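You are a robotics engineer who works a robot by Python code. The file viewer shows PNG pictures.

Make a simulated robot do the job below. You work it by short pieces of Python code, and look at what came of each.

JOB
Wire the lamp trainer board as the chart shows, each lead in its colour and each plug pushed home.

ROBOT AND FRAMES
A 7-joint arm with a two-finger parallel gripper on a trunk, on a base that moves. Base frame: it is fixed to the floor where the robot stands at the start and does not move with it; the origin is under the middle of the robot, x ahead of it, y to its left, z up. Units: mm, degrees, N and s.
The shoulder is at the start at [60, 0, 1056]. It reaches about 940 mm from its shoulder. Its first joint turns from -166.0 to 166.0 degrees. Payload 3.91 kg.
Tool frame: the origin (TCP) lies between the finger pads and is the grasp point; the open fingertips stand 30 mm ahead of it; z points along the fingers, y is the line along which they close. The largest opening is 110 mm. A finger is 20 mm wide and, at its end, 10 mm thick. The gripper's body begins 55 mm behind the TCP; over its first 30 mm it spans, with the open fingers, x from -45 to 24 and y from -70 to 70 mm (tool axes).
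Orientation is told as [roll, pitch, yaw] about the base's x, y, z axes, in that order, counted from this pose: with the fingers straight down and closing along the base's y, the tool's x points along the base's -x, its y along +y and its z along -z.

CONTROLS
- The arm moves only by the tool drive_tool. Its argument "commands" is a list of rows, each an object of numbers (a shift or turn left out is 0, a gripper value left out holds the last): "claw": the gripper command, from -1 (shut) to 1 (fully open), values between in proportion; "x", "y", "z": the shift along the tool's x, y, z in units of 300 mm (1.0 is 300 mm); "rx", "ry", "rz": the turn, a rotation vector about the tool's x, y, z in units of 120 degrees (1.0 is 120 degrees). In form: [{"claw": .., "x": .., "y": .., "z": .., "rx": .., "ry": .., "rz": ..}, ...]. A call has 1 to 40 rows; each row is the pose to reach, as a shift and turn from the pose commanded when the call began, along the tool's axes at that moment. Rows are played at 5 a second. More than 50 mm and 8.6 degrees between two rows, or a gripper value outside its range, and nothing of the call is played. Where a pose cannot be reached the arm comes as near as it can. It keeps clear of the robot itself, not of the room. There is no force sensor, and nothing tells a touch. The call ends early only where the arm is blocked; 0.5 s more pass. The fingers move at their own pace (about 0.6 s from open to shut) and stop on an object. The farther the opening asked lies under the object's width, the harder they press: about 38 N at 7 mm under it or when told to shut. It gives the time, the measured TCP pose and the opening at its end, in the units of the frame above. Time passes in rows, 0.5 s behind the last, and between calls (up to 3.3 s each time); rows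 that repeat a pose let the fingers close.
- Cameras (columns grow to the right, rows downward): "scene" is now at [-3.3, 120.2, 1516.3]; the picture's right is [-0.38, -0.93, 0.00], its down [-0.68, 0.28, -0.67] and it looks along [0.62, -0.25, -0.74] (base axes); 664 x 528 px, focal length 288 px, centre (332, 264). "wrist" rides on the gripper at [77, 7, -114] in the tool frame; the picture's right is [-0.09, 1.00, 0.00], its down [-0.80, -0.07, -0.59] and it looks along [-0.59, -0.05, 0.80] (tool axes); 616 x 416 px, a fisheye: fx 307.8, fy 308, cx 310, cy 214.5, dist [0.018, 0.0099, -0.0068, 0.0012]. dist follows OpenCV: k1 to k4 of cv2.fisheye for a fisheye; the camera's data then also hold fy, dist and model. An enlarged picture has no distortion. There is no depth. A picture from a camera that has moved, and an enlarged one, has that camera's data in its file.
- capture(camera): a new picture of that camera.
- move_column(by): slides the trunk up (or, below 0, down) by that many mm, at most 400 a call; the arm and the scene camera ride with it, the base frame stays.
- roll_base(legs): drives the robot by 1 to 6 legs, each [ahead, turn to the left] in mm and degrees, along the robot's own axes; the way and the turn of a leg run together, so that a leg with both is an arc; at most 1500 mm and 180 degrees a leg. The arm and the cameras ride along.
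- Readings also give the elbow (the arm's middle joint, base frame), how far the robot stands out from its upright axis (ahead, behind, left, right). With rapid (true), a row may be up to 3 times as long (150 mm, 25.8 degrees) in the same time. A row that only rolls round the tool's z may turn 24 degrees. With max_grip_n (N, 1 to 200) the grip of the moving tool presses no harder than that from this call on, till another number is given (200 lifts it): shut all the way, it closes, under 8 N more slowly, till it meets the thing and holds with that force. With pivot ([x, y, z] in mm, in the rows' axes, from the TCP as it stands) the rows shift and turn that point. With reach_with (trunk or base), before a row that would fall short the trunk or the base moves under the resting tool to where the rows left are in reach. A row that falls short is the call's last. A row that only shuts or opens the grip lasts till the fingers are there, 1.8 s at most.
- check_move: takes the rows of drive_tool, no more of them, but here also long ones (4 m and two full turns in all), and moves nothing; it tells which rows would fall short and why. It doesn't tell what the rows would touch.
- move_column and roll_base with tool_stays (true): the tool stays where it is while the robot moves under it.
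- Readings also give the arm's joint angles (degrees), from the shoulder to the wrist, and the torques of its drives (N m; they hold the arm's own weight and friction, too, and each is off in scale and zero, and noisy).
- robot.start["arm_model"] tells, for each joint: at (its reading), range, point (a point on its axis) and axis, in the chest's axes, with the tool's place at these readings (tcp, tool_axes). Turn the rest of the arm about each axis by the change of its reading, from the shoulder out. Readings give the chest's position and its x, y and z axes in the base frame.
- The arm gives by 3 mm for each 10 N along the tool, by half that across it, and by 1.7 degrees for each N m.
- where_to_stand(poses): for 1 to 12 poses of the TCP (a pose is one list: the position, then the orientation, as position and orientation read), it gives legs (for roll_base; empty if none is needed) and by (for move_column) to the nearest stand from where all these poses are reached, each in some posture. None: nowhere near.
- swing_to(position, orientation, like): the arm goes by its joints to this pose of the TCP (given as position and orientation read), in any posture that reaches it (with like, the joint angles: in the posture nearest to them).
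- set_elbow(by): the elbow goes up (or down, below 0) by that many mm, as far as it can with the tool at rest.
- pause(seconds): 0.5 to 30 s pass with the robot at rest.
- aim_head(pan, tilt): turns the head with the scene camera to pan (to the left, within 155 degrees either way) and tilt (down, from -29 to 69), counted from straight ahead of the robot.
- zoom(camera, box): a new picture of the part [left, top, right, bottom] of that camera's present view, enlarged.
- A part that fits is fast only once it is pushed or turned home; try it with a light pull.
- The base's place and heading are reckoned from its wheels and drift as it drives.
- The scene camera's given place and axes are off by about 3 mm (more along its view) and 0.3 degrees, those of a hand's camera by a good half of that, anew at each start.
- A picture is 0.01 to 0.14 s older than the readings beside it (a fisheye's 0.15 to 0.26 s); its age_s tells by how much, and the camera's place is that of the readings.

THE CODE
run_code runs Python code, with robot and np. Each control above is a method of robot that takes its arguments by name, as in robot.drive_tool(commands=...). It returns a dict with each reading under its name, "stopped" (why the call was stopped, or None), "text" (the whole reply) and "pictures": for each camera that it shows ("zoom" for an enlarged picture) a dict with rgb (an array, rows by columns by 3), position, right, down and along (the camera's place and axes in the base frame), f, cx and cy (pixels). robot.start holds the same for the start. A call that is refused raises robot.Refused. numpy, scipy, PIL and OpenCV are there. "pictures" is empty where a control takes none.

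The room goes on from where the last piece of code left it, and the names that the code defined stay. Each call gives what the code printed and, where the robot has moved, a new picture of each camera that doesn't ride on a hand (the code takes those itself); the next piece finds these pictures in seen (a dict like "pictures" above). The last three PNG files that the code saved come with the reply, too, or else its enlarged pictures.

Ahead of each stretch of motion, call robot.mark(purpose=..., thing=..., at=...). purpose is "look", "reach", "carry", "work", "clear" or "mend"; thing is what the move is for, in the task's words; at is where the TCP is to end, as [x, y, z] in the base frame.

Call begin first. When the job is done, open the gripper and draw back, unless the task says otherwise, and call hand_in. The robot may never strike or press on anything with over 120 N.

Request:
begin()

```text
The code runs in /workdir/runs/start0.
time_s: 0.0
position: [275.7, -221.7, 1209.3]
orientation: [0.0, 0.0, -0.1]
opening: 110.0
joint angles: [0.8, -15.8, -35.5, 111.6, -9.2, 81.4, -33.9]
joint torques: [-1.05, -3.34, 0.98, -7.82, -0.16, -0.09, 0.21]
elbow: [-13.5, -19.6, 1430.4]
trunk travel left (down, up): [-501.0, 109.0]
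robot x, y, heading: [4.1, 1.2, -0.0]
stands out: [329.0, 250.0, 258.0, 292.0]
chest position: [-0.9, 0.8, 1055.9]
chest axes: [[1.0, 0.0, 0.0], [0.0, 1.0, 0.0], [0.0, 0.0, 1.0]]
head pan, tilt: [-22.1, 47.6]
at 0 s; pictures: scene
```

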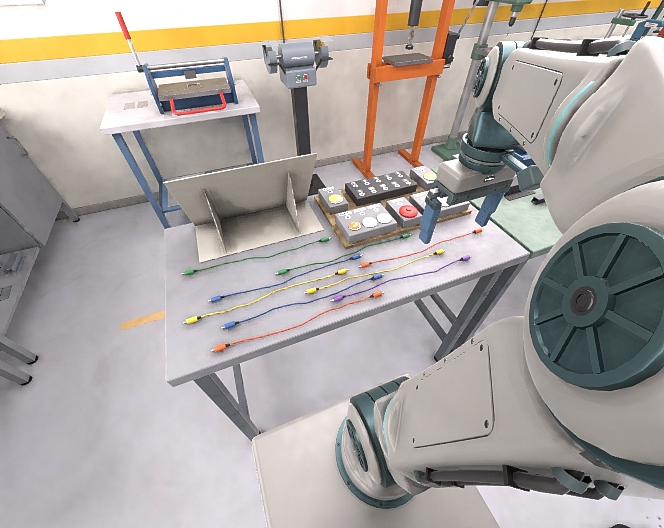

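```python
print(robot.start.keys())
print(robot.start['arm_model'])
print(robot.start['text'])
for k,v in robot.start['pictures'].items():
    print(k,{a:b for a,b in v.items() if a!='rgb'})
z1=robot.zoom(camera='scene',box=[300,140,480,270])
z2=robot.zoom(camera='scene',box=[150,140,340,290])
z3=robot.zoom(camera='scene',box=[160,210,500,370])
print(z1['text'])
print({a:b for a,b in z1['pictures']['zoom'].items() if a!='rgb'}, z1['pictures']['zoom']['rgb'].shape)
```

```text
dict_keys(['stopped', 'text', 'time_s', 'position', 'orientation', 'opening', 'joint angles', 'joint torques', 'elbow', 'trunk travel left (down, up)', 'robot x, y, heading', 'stands out', 'chest position', 'chest axes', 'head pan, tilt', 'pictures', 'arm_model'])
{'at': [0.81, -15.75, -35.51, 111.64, -9.18, 81.41, -33.91], 'range': [[-164.0, 164.0], [-84.0, 118.0], [-147.0, 147.0], [2.0, 147.0], [-164.0, 164.0], [-115.0, 115.0], [-172.0, 172.0]], 'point': [[60.0, 0.0, -159.9], [60.0, 0.0, 0.1], [29.1, 0.4, 109.8], [-13.8, -20.9, 374.1], [79.3, -90.8, 394.3], [274.6, -222.1, 358.7], [274.6, -222.1, 288.7]], 'axis': [[0.0, 0.0, -1.0], [0.0142, 0.9999, 0.0], [-0.2714, 0.0038, 0.9625], [0.5706, 0.806, 0.1577], [0.8206, -0.5516, -0.1495], [0.5579, 0.8299, 0.0], [-0.0001, 0.0, -1.0]], 'slides': [False, False, False, False, False, False, False], 'tcp': [274.6, -222.1, 153.7], 'tool_axes': [[-1.0, 0.0001, 0.0001], [0.0001, 1.0, 0.0], [-0.0001, 0.0, -1.0]]}
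time_s: 0.0
position: [275.7, -221.7, 1209.3]
orientation: [0.0, 0.0, -0.1]
opening: 110.0
joint angles: [0.8, -15.8, -35.5, 111.6, -9.2, 81.4, -33.9]
joint torques: [-1.05, -3.34, 0.98, -7.82, -0.16, -0.09, 0.21]
elbow: [-13.5, -19.6, 1430.4]
trunk travel left (down, up): [-501.0, 109.0]
robot x, y, heading: [4.1, 1.2, -0.0]
stands out: [329.0, 250.0, 258.0, 292.0]
chest position: [-0.9, 0.8, 1055.9]
chest axes: [[1.0, 0.0, 0.0], [0.0, 1.0, 0.0], [0.0, 0.0, 1.0]]
head pan, tilt: [-22.1, 47.6]
scene {'position': array([  -3.3,  120.2, 1516.3]), 'right': array([-0.3769, -0.9262,  0.    ]), 'down': array([-0.6845,  0.2786, -0.6737]), 'along': array([ 0.624 , -0.2539, -0.739 ]), 'f': 288.5, 'cx': 332.0, 'cy': 264.0, 'age_s': 0.089}
wrist {'position': array([ 199.6, -214.3, 1324. ]), 'right': array([ 8.840e-02,  9.961e-01, -4.000e-04]), 'down': array([ 0.8019, -0.0709,  0.5932]), 'along': array([ 0.5908, -0.0528, -0.805 ]), 'f': 307.8, 'cx': 310.0, 'cy': 214.5, 'fy': 308.0, 'dist': array([ 0.018 ,  0.0099, -0.0068,  0.0012]), 'model': 'fisheye', 'age_s': 0.225}
3.69 times; it has an f, cx and cy of its own
{'position': array([  -3.3,  120.2, 1516.3]), 'right': array([-0.3769, -0.9262,  0.    ]), 'down': array([-0.6845,  0.2786, -0.6737]), 'along': array([ 0.624 , -0.2539, -0.739 ]), 'f': 1064.1, 'cx': 118.0, 'cy': 481.6, 'age_s': 0.089} (528, 664, 3)
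at 0 s; pictures: 002_zoom.png, 003_zoom.png, 004_zoom.png
```

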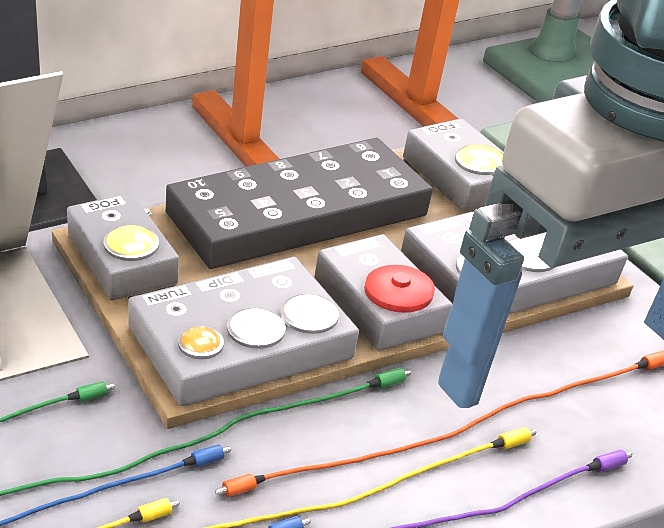

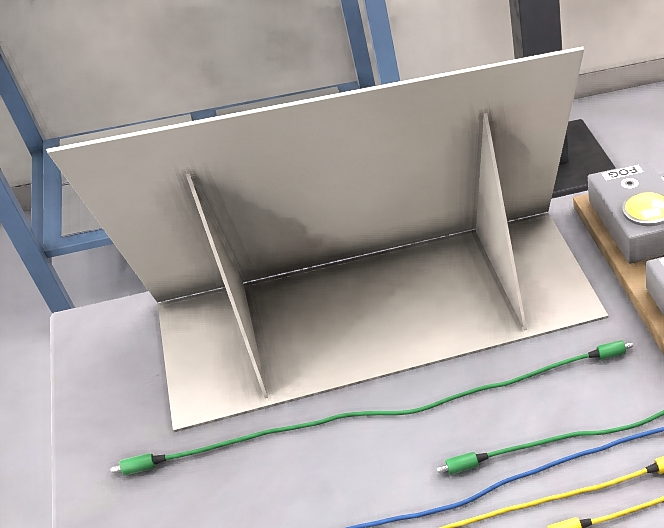

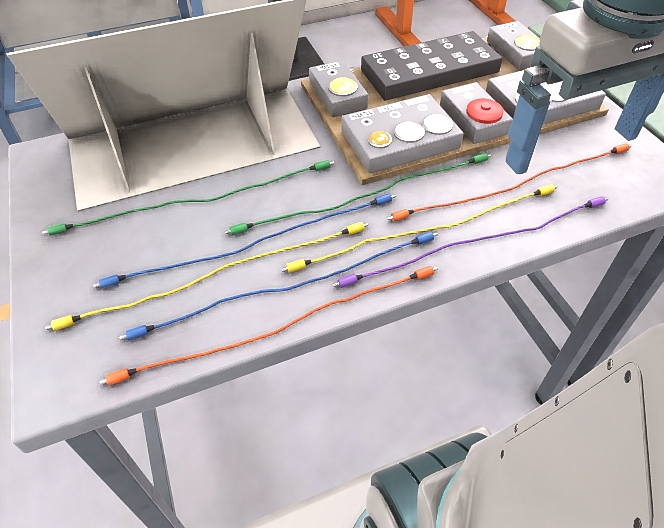

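```python
from PIL import Image
import cv2
def save(p,name,scale=1):
    im=Image.fromarray(p['rgb'] if isinstance(p,dict) else p)
    if scale!=1: im=im.resize((int(im.width*scale),int(im.height*scale)),Image.LANCZOS)
    im.save(name)
w0=robot.capture(camera='wrist')['pictures']['wrist']
s0=robot.capture(camera='scene')['pictures']['scene']
save(w0,'w0.png',2)
save(s0,'s0.png',2)
```

```text
at 0 s; pictures: w0.png, s0.png
```

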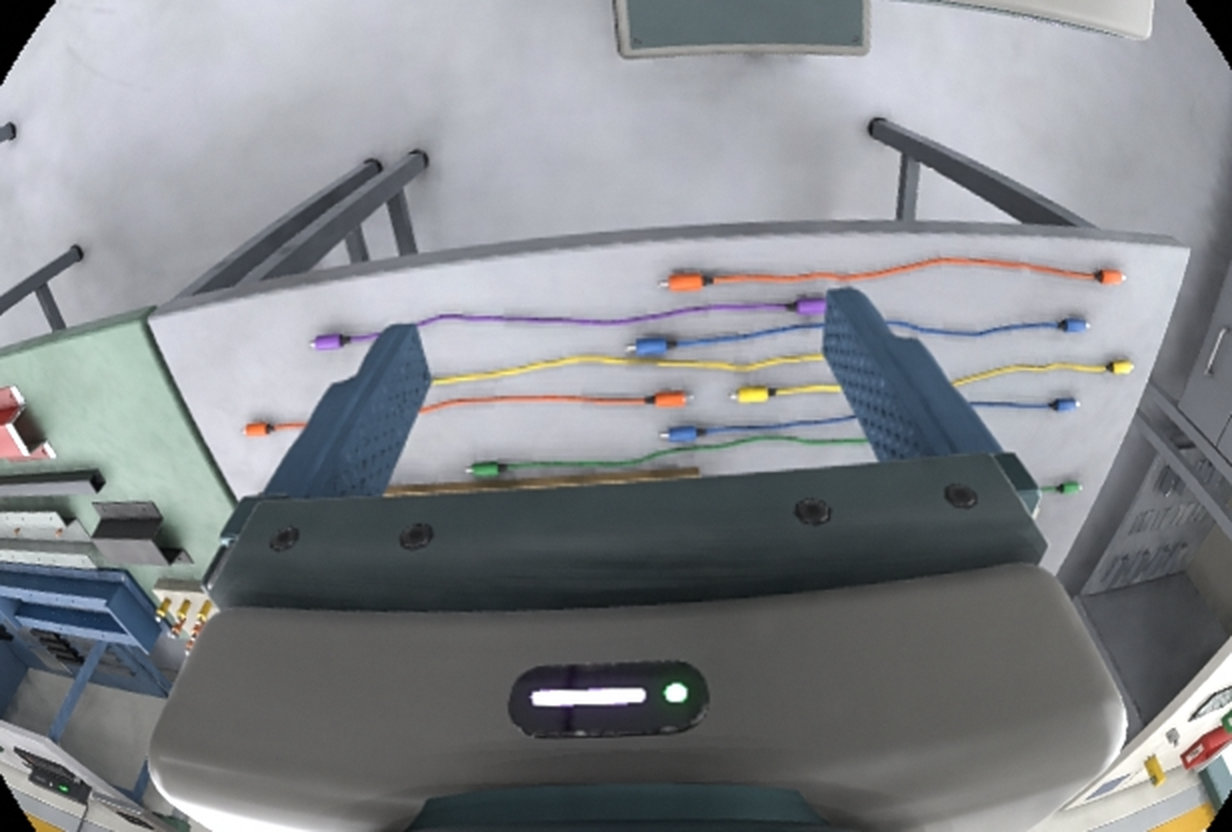

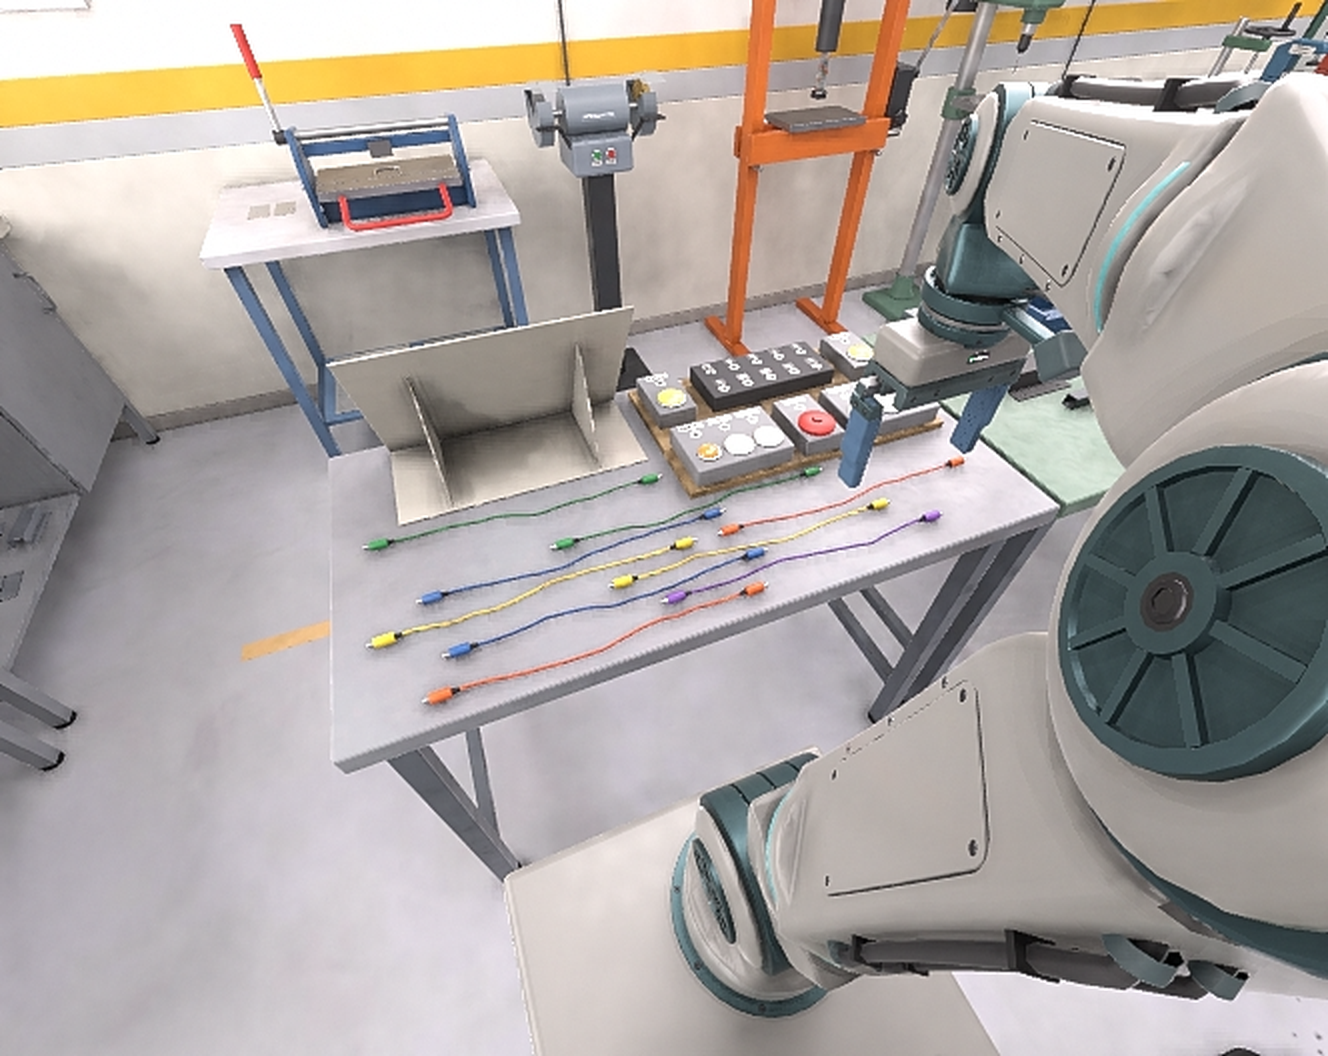

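```python
from scipy.spatial.transform import Rotation as Rot
np.set_printoptions(precision=1,suppress=True,linewidth=150)
def ray(p,u,v):
    if p.get('model')=='fisheye':
        x=(u-p['cx'])/p['f']; y=(v-p['cy'])/p['fy']
        td=np.hypot(x,y); k=p['dist']; t=td
        for i in range(20):
            t=td/(1+k[0]*t**2+k[1]*t**4+k[2]*t**6+k[3]*t**8)
        s=np.sin(t)/max(td,1e-9)
        d=np.array([x*s,y*s,np.cos(t)])
    else:
        d=np.array([(u-p['cx'])/p['f'],(v-p['cy'])/p['f'],1.])
    D=d[0]*p['right']+d[1]*p['down']+d[2]*p['along']
    return np.array(p['position'],float),D/np.linalg.norm(D)
def proj(p,X):
    d=np.array(X,float)-p['position']
    x,y,z=d@p['right'],d@p['down'],d@p['along']
    if p.get('model')=='fisheye':
        r=np.hypot(x,y); t=np.arctan2(r,z); k=p['dist']
        td=t*(1+k[0]*t**2+k[1]*t**4+k[2]*t**6+k[3]*t**8)
        return np.array([p['cx']+p['f']*td*x/max(r,1e-9),p['cy']+p['fy']*td*y/max(r,1e-9)])
    return np.array([p['cx']+p['f']*x/z,p['cy']+p['f']*y/z])
def onz(p,u,v,z):
    o,d=ray(p,u,v); return o+d*(z-o[2])/d[2]
def tri(*obs):
    A=np.zeros((3,3));b=np.zeros(3);R=[]
    for p,u,v in obs:
        o,d=ray(p,u,v);M=np.eye(3)-np.outer(d,d);A+=M;b+=M@o;R.append((o,M))
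    X=np.linalg.solve(A,b)
    return X,[round(float(np.linalg.norm(M@(X-o))),1) for o,M in R]
prs={'corner L':((333,763),(1189,247)),'corner R':((1059,506),(149,319)),'or1':((439,695),(1110,277)),'or2':((755,589),(686,283)),'purple':((931,516),(327,342)),'blue':((458,651),(1074,325)),'yel':((384,640),(1120,368)),'or3':((955,462),(258,429)),'gr':((813,471),(484,469))}
for k,(a,b) in prs.items():
    print(k,*tri((s0,a[0]/2,a[1]/2),(w0,b[0]/2,b[1]/2)))
```

```text
corner L [366.9 378.5 845.1] [1.5, 1.5]
corner R [ 364.9 -718.7  848.1] [2.3, 2.3]
or1 [400.9 252.8 856.2] [0.6, 0.6]
or2 [ 396.  -179.   861.7] [1.5, 1.5]
purple [ 417.8 -503.2  859.4] [0.9, 0.9]
blue [455.6 222.2 854.4] [0.5, 0.5]
yel [507.5 309.4 857.4] [0.1, 0.1]
or3 [ 501.  -618.9  866.3] [1.3, 1.3]
gr [ 570.1 -381.6  868.3] [0.6, 0.6]
at 0 s; pictures: none, as the robot has not moved
```

```python
for k,a,z in [('tbl far L',(329,458),850),('chart base nearL',(399,523),853),('chart base nearR',(647,458),853),('chart farL',(390,452),853),('chart farR',(615,398),853),('board nearL',(692,494),865),('board farL',(629,396),865),('board nearR',(941,420),865),
 ('bench leg',(335,456),0),('cab foot',(152,441),0),('tbl2 foot',(67,722),0),('tbl2 foot b',(55,765),0),('grinder base',(650,375),0),('press foot',(745,355),0),('wall',(200,410),0),('wall2',(680,325),0),('tape',(245,650),0),('tape2',(329,630),0)]:
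    print(k,onz(s0,a[0]/2,a[1]/2,z))
for z in (1000,1030,1060,1090,1120):
    print(z,onz(s0,328/2,364/2,z),onz(s0,633/2,307/2,z))
z=robot.zoom(camera='scene',box=[335,160,425,230])
z=robot.zoom(camera='scene',box=[325,190,415,260])
z=robot.zoom(camera='scene',box=[95,20,335,240])
```

```text
tbl far L [935.3 373.7 850. ]
chart base nearL [723.2 273.2 853. ]
chart base nearR [ 721.4 -142.6  853. ]
chart farL [907.7 272.4 853. ]
chart farR [ 911.9 -148.7  853. ]
board nearL [ 598.4 -173.4  865. ]
board farL [ 891.4 -170.9  865. ]
board nearR [ 603.7 -677.5  865. ]
bench leg [2136.7  674.6    0. ]
cab foot [2522.2 1371.3    0. ]
tbl2 foot [1227.7 1373.5    0. ]
tbl2 foot b [1102.4 1371.3    0. ]
grinder base [2201.1 -705.9    0. ]
press foot [ 2188.7 -1199.7     0. ]
wall [2687.9 1214.6    0. ]
wall2 [ 2577.4 -1020.4     0. ]
tape [1292.   941.8    0. ]
tape2 [1272.2  708.8   -0. ]
1000 [ 975.6  314.7 1000. ] [ 969.7 -213.5 1000. ]
1030 [ 918.7  303.4 1030. ] [ 913.2 -194.1 1030. ]
1060 [ 861.8  292.1 1060. ] [ 856.6 -174.7 1060. ]
1090 [ 804.9  280.8 1090. ] [ 800.1 -155.3 1090. ]
1120 [ 748.   269.5 1120. ] [ 743.6 -135.9 1120. ]
at 0 s; pictures: 007_zoom.png, 008_zoom.png, 009_zoom.png
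```

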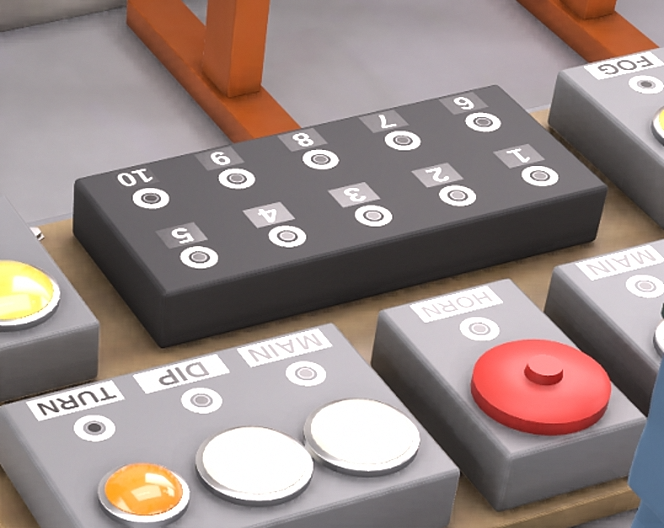

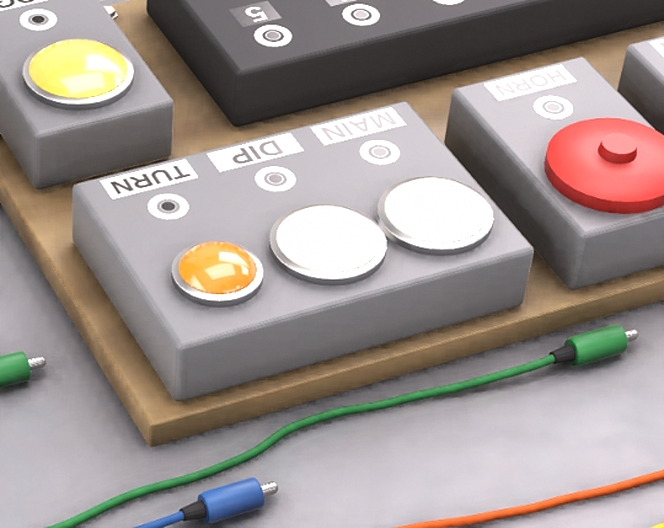

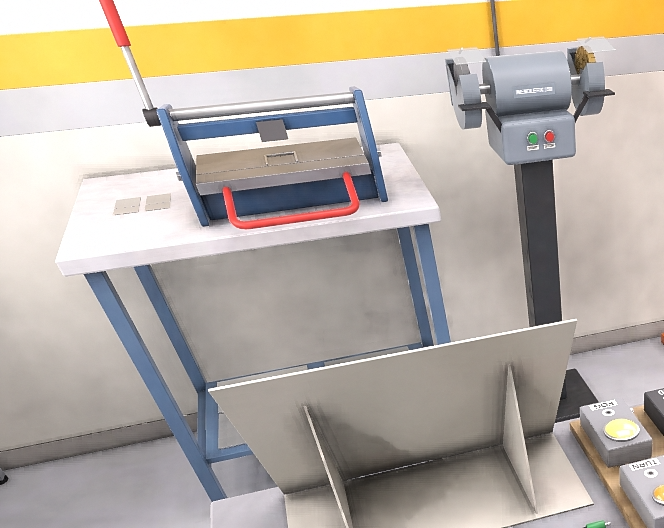

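```python
print('plate corner',tri((s0,506/2,878/2),(w0,1150/2,38/2)))
for z in (700,800,880): print(z,onz(s0,506/2,878/2,z),onz(s0,818/2,748/2,z))
for z in (100,200,300): print('base',z,onz(w0,620/2,55/2,z),onz(w0,868/2,52/2,z))
print('legs',onz(w0,875/2,127/2,0),onz(w0,420/2,158/2,0),onz(w0,372/2,165/2,0))
za=robot.zoom(camera='scene',box=[335,160,425,230])['pictures']['zoom']
for k,(u,v) in {'10':(150,198),'9':(236,178),'8':(320,159),'7':(402,140),'6':(483,121),'5':(199,257),'4':(287,236),'3':(373,215),'2':(457,195),'1':(539,175),'TURN':(94,427),'DIP':(201,400),'MAIN':(305,373),'HORN':(480,328),'MAIN2':(645,286),'FOG2':(646,84)}.items():
    print(k,onz(za,u,v,900))
print(za['f'])
z=robot.zoom(camera='scene',box=[325,262,405,322])
z=robot.zoom(camera='wrist',box=[305,120,385,190])
z=robot.zoom(camera='scene',box=[390,150,480,220])
```

```text
plate corner (array([166.8, 212.1, 893.4]), [0.8, 0.8])
700 [218.6 240.2 700. ] [ 211.8 -203.5  700. ]
800 [191.4 225.5 800. ] [ 185.4 -163.8  800. ]
880 [169.7 213.7 880. ] [ 164.4 -132.1  880. ]
base 100 [ 239.1 -218.4  100. ] [239.9 262.4 100. ]
base 200 [ 235.8 -218.   200. ] [236.6 223.4 200. ]
base 300 [ 232.6 -217.7  300. ] [233.3 184.5 300. ]
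legs [409.  322.6   0. ] [ 404.5 -669.6    0. ] [ 399.4 -784.5    0. ]
10 [ 858.2 -326.9  900. ]
9 [ 858.2 -376.9  900. ]
8 [ 857.8 -426.6  900. ]
7 [ 857.8 -476.4  900. ]
6 [ 858.  -526.8  900. ]
5 [ 800.6 -327.   900. ]
4 [ 800.4 -376.7  900. ]
3 [ 800.6 -426.6  900. ]
2 [ 800.4 -476.2  900. ]
1 [ 800.6 -526.1  900. ]
TURN [ 696.5 -222.2  900. ]
DIP [ 696.  -276.7  900. ]
MAIN [ 695.9 -331.3  900. ]
HORN [ 695.6 -426.6  900. ]
MAIN2 [ 694.9 -520.5  900. ]
FOG2 [ 857.3 -631.   900. ]
2128.2
at 0 s; pictures: 011_zoom.png, 012_zoom.png, 013_zoom.png
```

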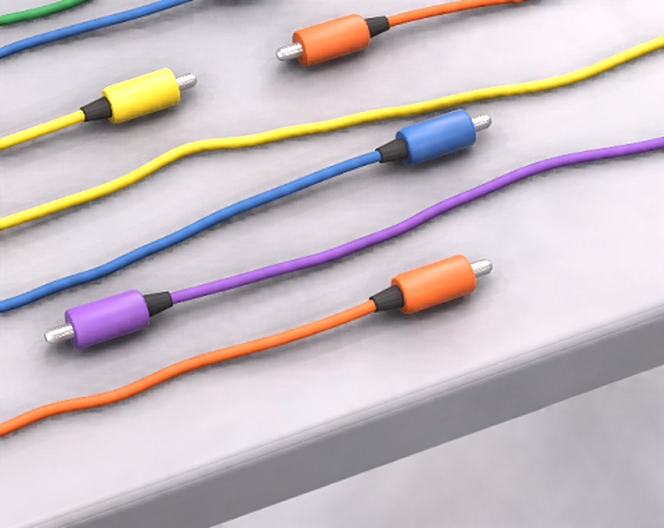

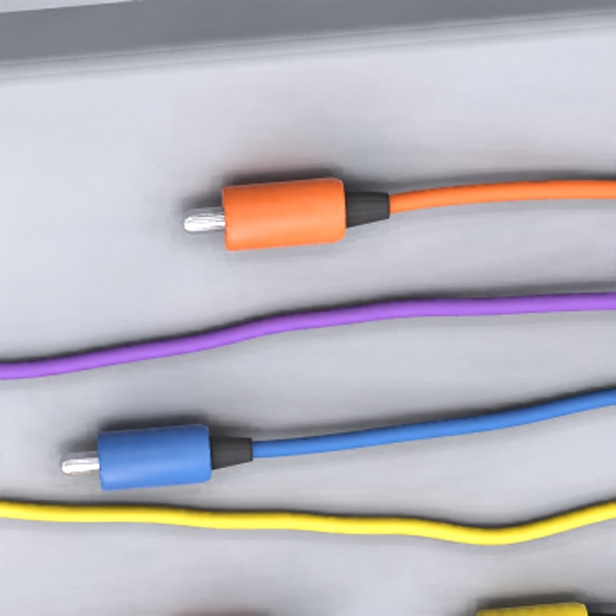

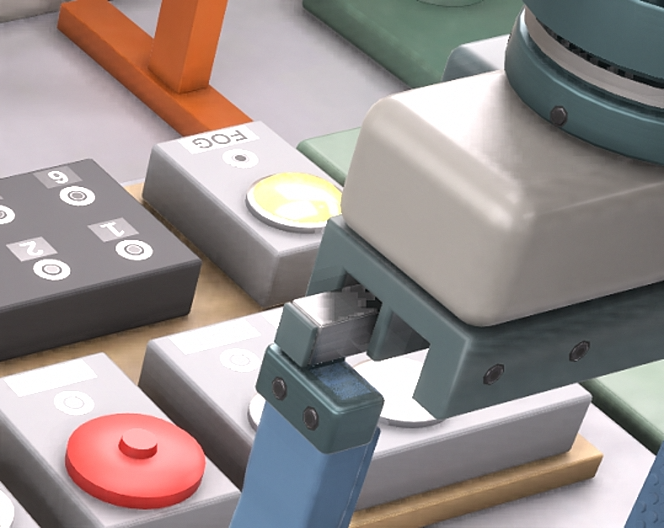

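```python
from scipy.optimize import least_squares
AM=robot.start['arm_model']
R0=np.diag([-1.,1,-1])
def R_of(o): return Rot.from_euler('xyz',o,degrees=True).as_matrix()@R0
def o_of(R): return Rot.from_matrix(R@R0.T).as_euler('xyz',degrees=True)
_ax=np.array(AM['axis']);_ax/=np.linalg.norm(_ax,axis=1)[:,None];_pt=np.array(AM['point']);_at=np.array(AM['at']);_rg=np.array(AM['range'])
_Rt=Rot.from_matrix(np.array(AM['tool_axes']).T).as_matrix()
def rodr(a,t):
    K=np.array([[0,-a[2],a[1]],[a[2],0,-a[0]],[-a[1],a[0],0]]);return np.eye(3)+np.sin(t)*K+(1-np.cos(t))*K@K
def fk(q,chest):
    R=np.eye(3);t=np.zeros(3);pts=[]
    for i in range(7):
        pts.append(R@_pt[i]+t+chest)
        Ri=rodr(_ax[i],np.radians(q[i]-_at[i]))
        t=t+R@(_pt[i]-Ri@_pt[i]);R=R@Ri
    return R@np.array(AM['tcp'])+t+chest,R@_Rt,np.array(pts)
def ik(p,R,q0,chest,w=0.02):
    def f(q):
        a,b,_=fk(q,chest)
        return np.r_[a-p,Rot.from_matrix(b@R.T).as_rotvec()*300,w*(q-q0)]
    s=least_squares(f,np.clip(q0,_rg[:,0]+1,_rg[:,1]-1),bounds=(_rg[:,0],_rg[:,1]))
    return s.x,np.linalg.norm(s.fun[:6])
def Rzx(z,x):
    z=np.array(z,float);z/=np.linalg.norm(z);x=np.array(x,float);x=x-z*(x@z);x/=np.linalg.norm(x)
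    return np.c_[x,np.cross(z,x),z]
def Rpick(az,al):   # pin points to azimuth az; tool al below level, camera on top
    d=np.array([np.cos(np.radians(az)),np.sin(np.radians(az)),0]);a=np.radians(al)
    return Rzx(d*np.cos(a)-np.array([0,0,np.sin(a)]),[0,0,1])
def Rins(az,al):    # fingers point to azimuth az, al from straight down, camera below
    d=np.array([np.cos(np.radians(az)),np.sin(np.radians(az)),0]);a=np.radians(al)
    return Rzx(d*np.sin(a)-np.array([0,0,np.cos(a)]),-d)
q0=np.array(robot.start['joint angles'])
ch=np.array([80,-280,1056.])
for nm,p,R in [('pick purple',(418,-485,875),Rpick(-90,33)),('ins FOG2',(845,-631,935),Rins(-20,33)),('ins 10',(845,-327,935),Rins(0,33)),('ins TURN',(685,-222,935),Rins(0,33)),('ins side',(696,-510,935),Rins(90,33)),('pick or',(396,-160,875),Rpick(-90,33)),('pick gr',(680,-110,875),Rpick(-90,33)),('pick2',(500,60,875),Rpick(110,33)),('pick2b',(480,-340,875),Rpick(110,33)),('pick2c',(480,-340,875),Rpick(150,33))]:
    q,e=ik(np.array(p,float),R,q0,ch)
    print(nm,q,round(e,1),'elbow',fk(q,ch)[2][3],'wrist',fk(q,ch)[2][5])
z=robot.zoom(camera='scene',box=[480,400,664,528])
```

```text
pick purple [ -2.5  37.2  -9.8 145.8 -97.8  51.4   4. ] 0.0 elbow [ 399.5 -275.  1336.1] wrist [ 418.  -313.1  986.7]
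ins FOG2 [ 22.2  59.1 -11.7  56.6  23.9  33.6 -21.6] 0.0 elbow [ 456.5 -417.4 1219.6] wrist [ 740.1 -592.8 1106.9]
ins 10 [  0.3  45.7  -6.6  82.9  20.3  19.6 -20.8] 0.0 elbow [ 438.3 -285.8 1294.4] wrist [ 733.3 -327.  1106.9]
ins TURN [-16.7  28.  -10.9 118.3  17.    1.5  -8.4] 0.0 elbow [ 344.3 -226.3 1374.1] wrist [ 573.3 -222.  1106.9]
ins side [  35.4   54.4    7.3   65.6   22.6   78.8 -128.3] 0.0 elbow [ 412.3 -467.4 1247.1] wrist [ 696.  -621.7 1106.9]
pick or [-53.   40.7  -4.9 127.  -34.7  65.  -11.6] 0.0 elbow [ 308.7  -61.3 1319.7] wrist [396.   11.9 986.7]
pick gr [-41.1  64.1 -16.   69.5 -32.9  82.5 -45.2] 0.0 elbow [ 416.3  -52.8 1189.6] wrist [680.   61.9 986.7]
pick2 [-23.2  44.7  -0.1 114.2  79.6  58.4  24.9] 0.0 elbow [ 410.4 -164.5 1299.6] wrist [ 558.8 -101.6  986.7]
pick2b [ 11.3  47.3 -21.9 114.   45.2  82.8   3.4] 0.0 elbow [ 434.2 -353.2 1288.2] wrist [ 538.8 -501.6  986.7]
pick2c [  0.9  51.2 -20.9 102.8  21.6  88.3  -6.3] 0.0 elbow [ 457.9 -298.6 1266.7] wrist [ 628.9 -426.   986.7]
at 0 s; pictures: 014_zoom.png
```

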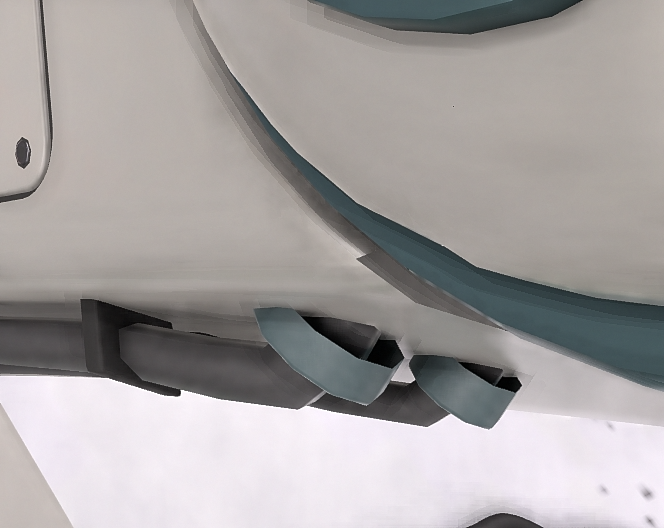

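```python
wp=robot.start['pictures']['wrist']
Rs=R_of(robot.start['orientation']);ps=np.array(robot.start['position'])
CAMp=Rs.T@(wp['position']-ps);CAMR=Rs.T@np.c_[wp['right'],wp['down'],wp['along']]
print(CAMp,np.round(CAMR,3).tolist())
def wcam(p,R):
    c=dict(wp);c['position']=p+R@CAMp;M=R@CAMR;c['right'],c['down'],c['along']=M.T;return c
mask=np.zeros((416,616),np.uint8)
for poly in ([(150,760),(215,590),(235,495),(1005,450),(1050,560),(1130,720),(1060,832),(250,832)],[(255,500),(330,380),(385,322),(420,322),(435,380),(385,500)],[(822,290),(860,288),(925,340),(1005,455),(875,465),(822,370)]):
    cv2.fillPoly(mask,[np.int32(np.array(poly)/2)],1)
mask[300:]=1
A=np.array([910,0,853.]);B=np.array([775,0,1105.]);nrm=np.array([.88,0,.47])
G=np.array([A+(B-A)*s+[0,y,0] for s in np.linspace(.05,.95,5) for y in np.linspace(-135,262,7)])
Gd=np.array([A+(B-A)*s+[0,y,0] for s in np.linspace(0,1,15) for y in np.linspace(-146,273,22)])
HP=np.array([(x,y,z) for x in (-10,10) for y in (-65,65) for z in (30,-10,-55)]+[(x,y,z) for x in (-45,24) for y in (-70,0,70) for z in (-55,-85,-120)]+[(100,7,-100)])
def score(q,ch):
    p,R,pts=fk(q,ch);c=wcam(p,R)
    H=p+HP@R.T
    clr=np.min(np.linalg.norm(H[:,None]-Gd[None],axis=2))
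    d=c['position']-G;L=np.linalg.norm(d,axis=1);res=(d@nrm)/L/L*1850
    uv=np.array([proj(c,g) for g in G])
    ok=(uv[:,0]>10)&(uv[:,0]<606)&(uv[:,1]>8)&(uv[:,1]<400)&(np.hypot(uv[:,0]-310,uv[:,1]-214)<330)
    ok&=mask[np.clip(uv[:,1],0,415).astype(int),np.clip(uv[:,0],0,615).astype(int)]==0
    return res.min(),ok.mean(),clr,p,R,c
rng=np.random.default_rng(0)
for ch in (np.array([70,-260,1056.]),np.array([70,-260,1150.]),np.array([90,-220,1150.])):
    best=None;q=ik(np.array([790,-120,1200.]),R_of([15,0,165]),np.array([-10,55,0,40,0,90,-150.]),ch)[0];bs=-99
    for it in range(2500):
        qq=np.clip(q+rng.normal(size=7)*rng.choice([1,3,8]),_rg[:,0]+8,_rg[:,1]-8);qq[3]=max(qq[3],28)
        r,o,cl,p,R,c=score(qq,ch);s=r+5*o-max(0,55-cl)*.1-max(0,1060-p[2])*.1
        if s>bs: bs=s;q=qq;best=(round(r,2),o,round(cl),p,o_of(R),c['position'])
    print(ch,q,best)
```

```text
[  76.1    7.3 -114.7] [[-0.087, -0.802, -0.591], [0.996, -0.07, -0.052], [0.0, -0.593, 0.805]]
[  70. -260. 1056.] [ -25.    49.7    5.2   28.    -9.4   80.7 -152.5] (np.float64(0.93), np.float64(1.0), 56, array([ 786.2,   45.6, 1195.1]), array([ -5.5,  21.6, 178.8]), array([ 814.7,   26.8, 1328.7]))
[  70. -260. 1150.] [ -18.1   58.2   10.4   28.    -8.7   82.5 -161. ] (np.float64(1.19), np.float64(1.0), 55, array([ 812.5,   -0.5, 1180.7]), array([  -4. ,   11. , -176.4]), array([ 866.3,  -12.3, 1307. ]))
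[  90. -220. 1150.] [ -18.8   58.3   12.5   28.    -7.    84.2 -160.7] (np.float64(1.42), np.float64(1.0), 56, array([ 816.3,   62.8, 1179.9]), array([  -6.8,    8.2, -175.2]), array([ 877. ,   47. , 1302.6]))
at 0 s; pictures: none, as the robot has not moved
```

```python
robot.mark(purpose='look',thing='floor beside the robot',at=[275.7,-221.7,1209.3])
r=robot.aim_head(pan=-125,tilt=60)
print(r['text'])
```

```text
time_s: 2.2
position: [275.7, -221.7, 1209.3]
orientation: [0.0, 0.0, -0.1]
opening: 110.0
joint angles: [0.8, -15.8, -35.5, 111.6, -9.2, 81.4, -33.9]
joint torques: [-0.97, -3.36, 0.99, -7.91, -0.16, -0.09, 0.21]
elbow: [-13.5, -19.6, 1430.4]
trunk travel left (down, up): [-501.0, 109.0]
robot x, y, heading: [4.1, 1.2, -0.0]
stands out: [329.0, 250.0, 258.0, 292.0]
chest position: [-0.9, 0.8, 1055.9]
chest axes: [[1.0, 0.0, 0.0], [0.0, 1.0, 0.0], [0.0, 0.0, 1.0]]
head pan, tilt: [-124.9, 60.1]
at 2 s; pictures: scene
```

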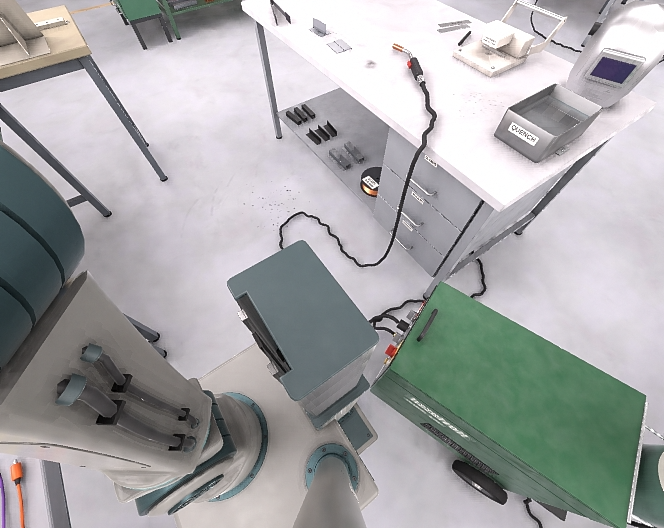

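```python
s1=seen['scene'];print({a:b for a,b in s1.items() if a!='rgb'})
for k,(u,v),zs in [('weld top a',(441,282),(500,650,800)),('weld top b',(390,368),(500,650,800)),('weld bottom',(370,389),(100,200)),('wheel',(480,482),(100,)),('bench corner',(498,209),(800,900)),('bench foot',(428,295),(0,)),('bench foot2',(279,137),(0,)),('cable',(298,213),(0,)),('cable2',(281,247),(0,)),('cable3',(370,265),(0,)),('cable4',(373,322),(0,)),('base corner',(375,437),(200,300)),('column',(228,281),(1100,1200)),('column b',(302,240),(1100,1200))]:
    print(k,[onz(s1,u,v,z) for z in zs])
print(tri((s0,620,526),(s1,298,213)))
z=robot.zoom(camera='scene',box=[320,240,560,528])
```

```text
{'position': array([-114.6,   95.5, 1500.5]), 'right': array([-0.8,  0.6,  0. ]), 'down': array([ 0.5,  0.7, -0.5]), 'along': array([-0.3, -0.4, -0.9]), 'f': 288.5, 'cx': 332.0, 'cy': 264.0, 'age_s': 0.099}
weld top a [array([-743.7,  -70.3,  500. ]), array([-649.4,  -45.5,  650. ]), array([-555. ,  -20.6,  800. ])]
weld top b [array([-374.3,   59.1,  500. ]), array([-335.4,   64.5,  650. ]), array([-296.4,   70. ,  800. ])]
weld bottom [array([-345.8,   61.9,  100. ]), array([-329.2,   64.3,  200. ])]
wheel [array([-488. ,  569.8,  100. ])]
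bench corner [array([-888.2, -100.3,  800. ]), array([-777.7,  -72.3,  900. ])]
bench foot [array([-938.3, -137. ,    0. ])]
bench foot2 [array([ -933.5, -1823.2,     0. ])]
cable [array([ -647.6, -1065.7,    -0. ])]
cable2 [array([-418.8, -894.4,    0. ])]
cable3 [array([-791.7, -477.3,    0. ])]
cable4 [array([-583.9, -191.8,    0. ])]
base corner [array([-237.8,  209.4,  200. ]), array([-228.3,  200.7,  300. ])]
column [array([ -97. , -160.9, 1100. ]), array([-101.4,  -96.9, 1200. ])]
column b [array([-231.8, -160.8, 1100. ]), array([-202.5,  -96.8, 1200. ])]
(array([ 188.5,  679.1, 2291.5]), [34.4, 34.4])
at 2 s; pictures: 017_zoom.png
```

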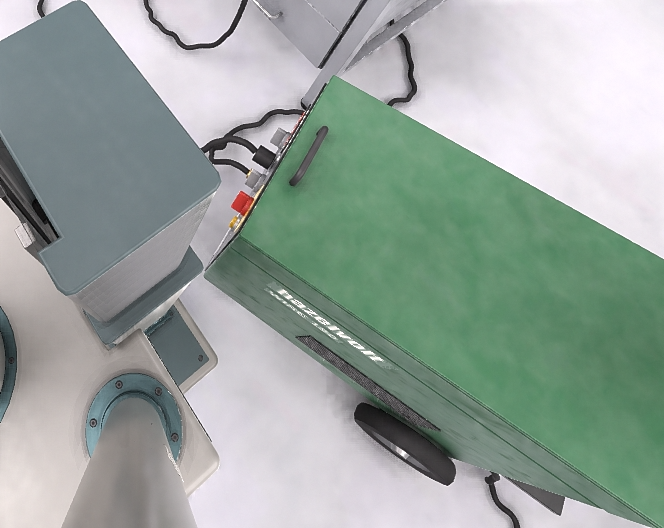

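```python
for ch in (np.array([110,-370,1150.]),np.array([110,-330,1150.])):
    best=None;q=np.array([-25,58,10,28,-8,82,-160.]);bs=-99
    for it in range(2500):
        qq=np.clip(q+rng.normal(size=7)*rng.choice([1,3,8]),_rg[:,0]+8,_rg[:,1]-8);qq[3]=max(qq[3],28)
        r,o,cl,p,R,c=score(qq,ch);s=r+5*o-max(0,55-cl)*.1-max(0,1060-p[2])*.1
        if s>bs: bs=s;q=qq;best=(round(r,2),o,round(cl),p,o_of(R),c['position'])
    print(ch,q,best)
    qn=np.array([10,40,0,90,0,50,-20.])
    for nm,p,R in [('pick purple',(418,-485,875),Rpick(-90,33)),('pick gr',(680,-110,875),Rpick(-90,33))]+[(f'ins {n} {az}',(x-13*np.cos(np.radians(az)),y-13*np.sin(np.radians(az)),935),Rins(az,33)) for n,x,y in [('FOG2',858,-631),('6',858,-527),('10',858,-327),('FOG1',858,-222),('TURN2',696,-631)] for az in (30,50,70)]:
        q,e=ik(np.array(p,float),R,qn,ch)
        print(nm,q,round(e,1))
```

```text
[ 110. -370. 1150.] [ -17.8   59.9   16.4   28.    -6.    84.  -164. ] (np.float64(1.19), np.float64(1.0), 55, array([ 831.6,  -73.6, 1163.7]), array([ -10.4,    6.3, -171.4]), array([ 898.4,  -91.7, 1282.9]))
pick purple [-12.5  56.4   0.5 143.4 -90.6  55.3  23.8] 0.0
pick gr [-43.6  78.8  -7.5  52.6 -33.2  90.8 -37.9] 0.0
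ins FOG2 30 [ 42.4  67.2  27.7  61.7   6.5  38.5 -69. ] 0.0
ins FOG2 50 [ 39.2  74.6  25.6  43.5   9.4  59.4 -87.5] 0.0
ins FOG2 70 [  32.2   87.9   18.9   11.9   13.6   85.4 -102. ] 12.8
ins 6 30 [ 38.4  61.9  30.8  76.1   0.9  26.5 -58.1] 0.0
ins 6 50 [ 38.   67.2  31.5  63.9   4.6  44.2 -79.9] 0.0
ins 6 70 [ 33.   74.1  27.8  45.5   6.9  65.2 -97.2] 0.0
ins 10 30 [ 18.2  55.8  25.1  87.   -3.1  13.  -35.6] 0.0
ins 10 50 [ 25.2  61.8  34.5  79.   -2.7  27.  -59.6] 0.0
ins 10 70 [ 24.3  66.9  35.   66.8   0.9  44.6 -81.3] 0.0
ins FOG1 30 [  2.9  54.9  17.5  85.4  -0.8  10.8 -25.8] 0.0
ins FOG1 50 [ 13.6  60.8  31.3  79.   -3.8  22.5 -49.2] 0.0
ins FOG1 70 [ 15.3  66.5  35.1  68.   -0.7  39.1 -72.2] 0.0
ins TURN2 30 [ 67.1  56.5  41.8  99.4  -5.9  22.  -68.7] 0.0
ins TURN2 50 [ 64.1  59.4  39.4  89.4  -0.2  38.8 -91.1] 0.0
ins TURN2 70 [  58.2   62.3   34.7   78.     1.3   55.6 -108.2] 0.0
[ 110. -330. 1150.] [ -24.8   57.5    3.    29.     1.8   83.2 -159.6] (np.float64(1.25), np.float64(1.0), 56, array([ 816.7,   -3.9, 1180.1]), array([  -7.6,    8.1, -174.8]), array([ 877.9,  -20.8, 1302.5]))
pick purple [ -2.5  56.7   1.3 144.2 -99.7  59.3  24.6] 0.0
pick gr [-41.2  74.6  -7.   62.4 -35.6  84.9 -35.9] 0.0
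ins FOG2 30 [ 42.8  70.3  25.5  53.6   8.7  44.4 -72.2] 0.0
ins FOG2 50 [ 38.   81.2  21.9  27.5  12.   69.4 -89. ] 0.0
ins FOG2 70 [  34.8   87.8   18.9   11.9   13.3   85.1 -104. ] 30.1
ins 6 30 [ 40.5  63.6  30.1  71.5   3.   30.7 -62.6] 0.0
ins 6 50 [ 38.9  69.3  29.5  57.7   6.4  49.2 -83.2] 0.0
ins 6 70 [ 32.9  78.2  24.9  34.9   8.8  72.4 -99.6] 0.0
ins 10 30 [ 23.4  56.6  27.3  86.3  -3.3  14.7 -39.8] 0.0
ins 10 50 [ 28.8  62.5  34.9  77.6  -1.7  29.5 -63.8] 0.0
ins 10 70 [ 26.9  67.5  34.3  64.9   1.9  47.6 -84.7] 0.0
ins FOG1 30 [  8.9  55.   20.6  86.6  -1.9  11.2 -29.4] 0.0
ins FOG1 50 [ 18.4  61.   32.8  79.6  -3.6  23.8 -53.1] 0.0
ins FOG1 70 [ 19.   66.5  35.4  68.2  -0.3  40.8 -75.6] 0.0
ins TURN2 30 [ 67.8  58.   39.9  93.5  -2.2  27.  -74.6] 0.0
ins TURN2 50 [ 63.7  60.9  36.2  82.7   2.7  44.2 -95.5] 0.0
ins TURN2 70 [  57.8   64.6   31.8   70.3    2.7   61.2 -111.4] 0.0
at 2 s; pictures: none, as the robot has not moved
```

```python
robot.mark(purpose='reach',thing='lamp trainer board and leads',at=[384,-588,1304])
r=robot.aim_head(pan=5,tilt=50)
r=robot.roll_base(legs=[[85,-90],[297,0],[25,90],[36,0]])
print(r['text'])
if not r['stopped']:
    r=robot.move_column(by=95)
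    print(r['text'])
```

```text
time_s: 15.5
position: [364.3, -592.6, 1209.0]
orientation: [0.0, 0.0, -0.2]
opening: 110.0
joint angles: [0.9, -15.8, -35.5, 111.7, -9.2, 81.4, -33.9]
joint torques: [-0.98, -3.38, 1.06, -7.87, -0.18, -0.09, 0.24]
elbow: [76.1, -390.2, 1429.9]
trunk travel left (down, up): [-501.0, 109.0]
robot x, y, heading: [90.9, -368.1, -0.2]
stands out: [329.0, 255.0, 258.0, 292.0]
chest position: [90.9, -369.9, 1055.8]
chest axes: [[1.0, -0.0012, -0.0001], [0.0012, 1.0, 0.0], [0.0001, 0.0, 1.0]]
head pan, tilt: [5.1, 50.1]
time_s: 17.3
position: [364.7, -593.0, 1303.5]
orientation: [0.0, 0.0, -0.2]
opening: 110.0
joint angles: [0.8, -15.8, -35.5, 111.8, -9.2, 81.3, -33.9]
joint torques: [-0.96, -3.79, 1.23, -8.16, -0.19, -0.02, 0.22]
elbow: [76.9, -391.9, 1523.5]
trunk travel left (down, up): [-596.0, 14.0]
robot x, y, heading: [90.9, -368.1, -0.2]
stands out: [328.0, 255.0, 258.0, 292.0]
chest position: [90.4, -370.3, 1150.3]
chest axes: [[1.0, -0.0011, 0.0], [0.0011, 1.0, -0.0001], [0.0, 0.0001, 1.0]]
head pan, tilt: [5.1, 50.1]
at 17 s; pictures: scene
```

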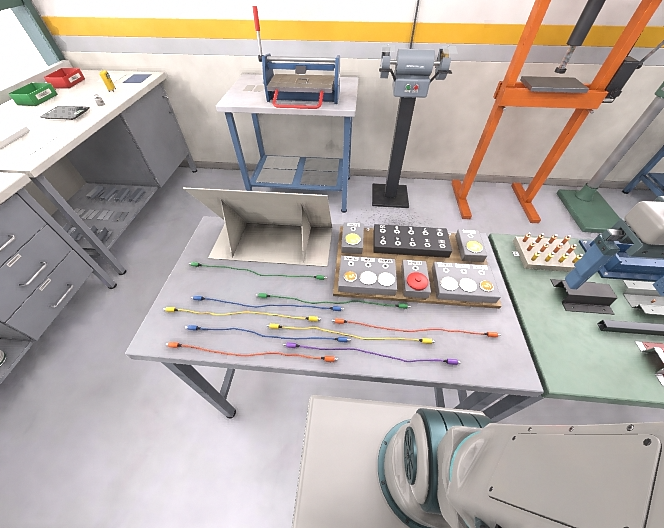

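```python
s2=seen['scene'];print({a:b for a,b in s2.items() if a!='rgb'})
zb=robot.zoom(camera='scene',box=[325,215,510,315])['pictures']['zoom']
zc=robot.zoom(camera='scene',box=[175,175,345,275])['pictures']['zoom']
zl=robot.zoom(camera='scene',box=[150,245,520,385])['pictures']['zoom']
save(zb,'zb.png',2);save(zc,'zc.png',2);save(zl,'zl.png',2)
```

```text
{'position': array([  90.5, -213.4, 1607.8]), 'right': array([ 0.1, -1. ,  0. ]), 'down': array([-0.8, -0.1, -0.6]), 'along': array([ 0.6,  0.1, -0.8]), 'f': 288.5, 'cx': 332.0, 'cy': 264.0, 'age_s': 0.089}
at 17 s; pictures: zb.png, zc.png, zl.png
```

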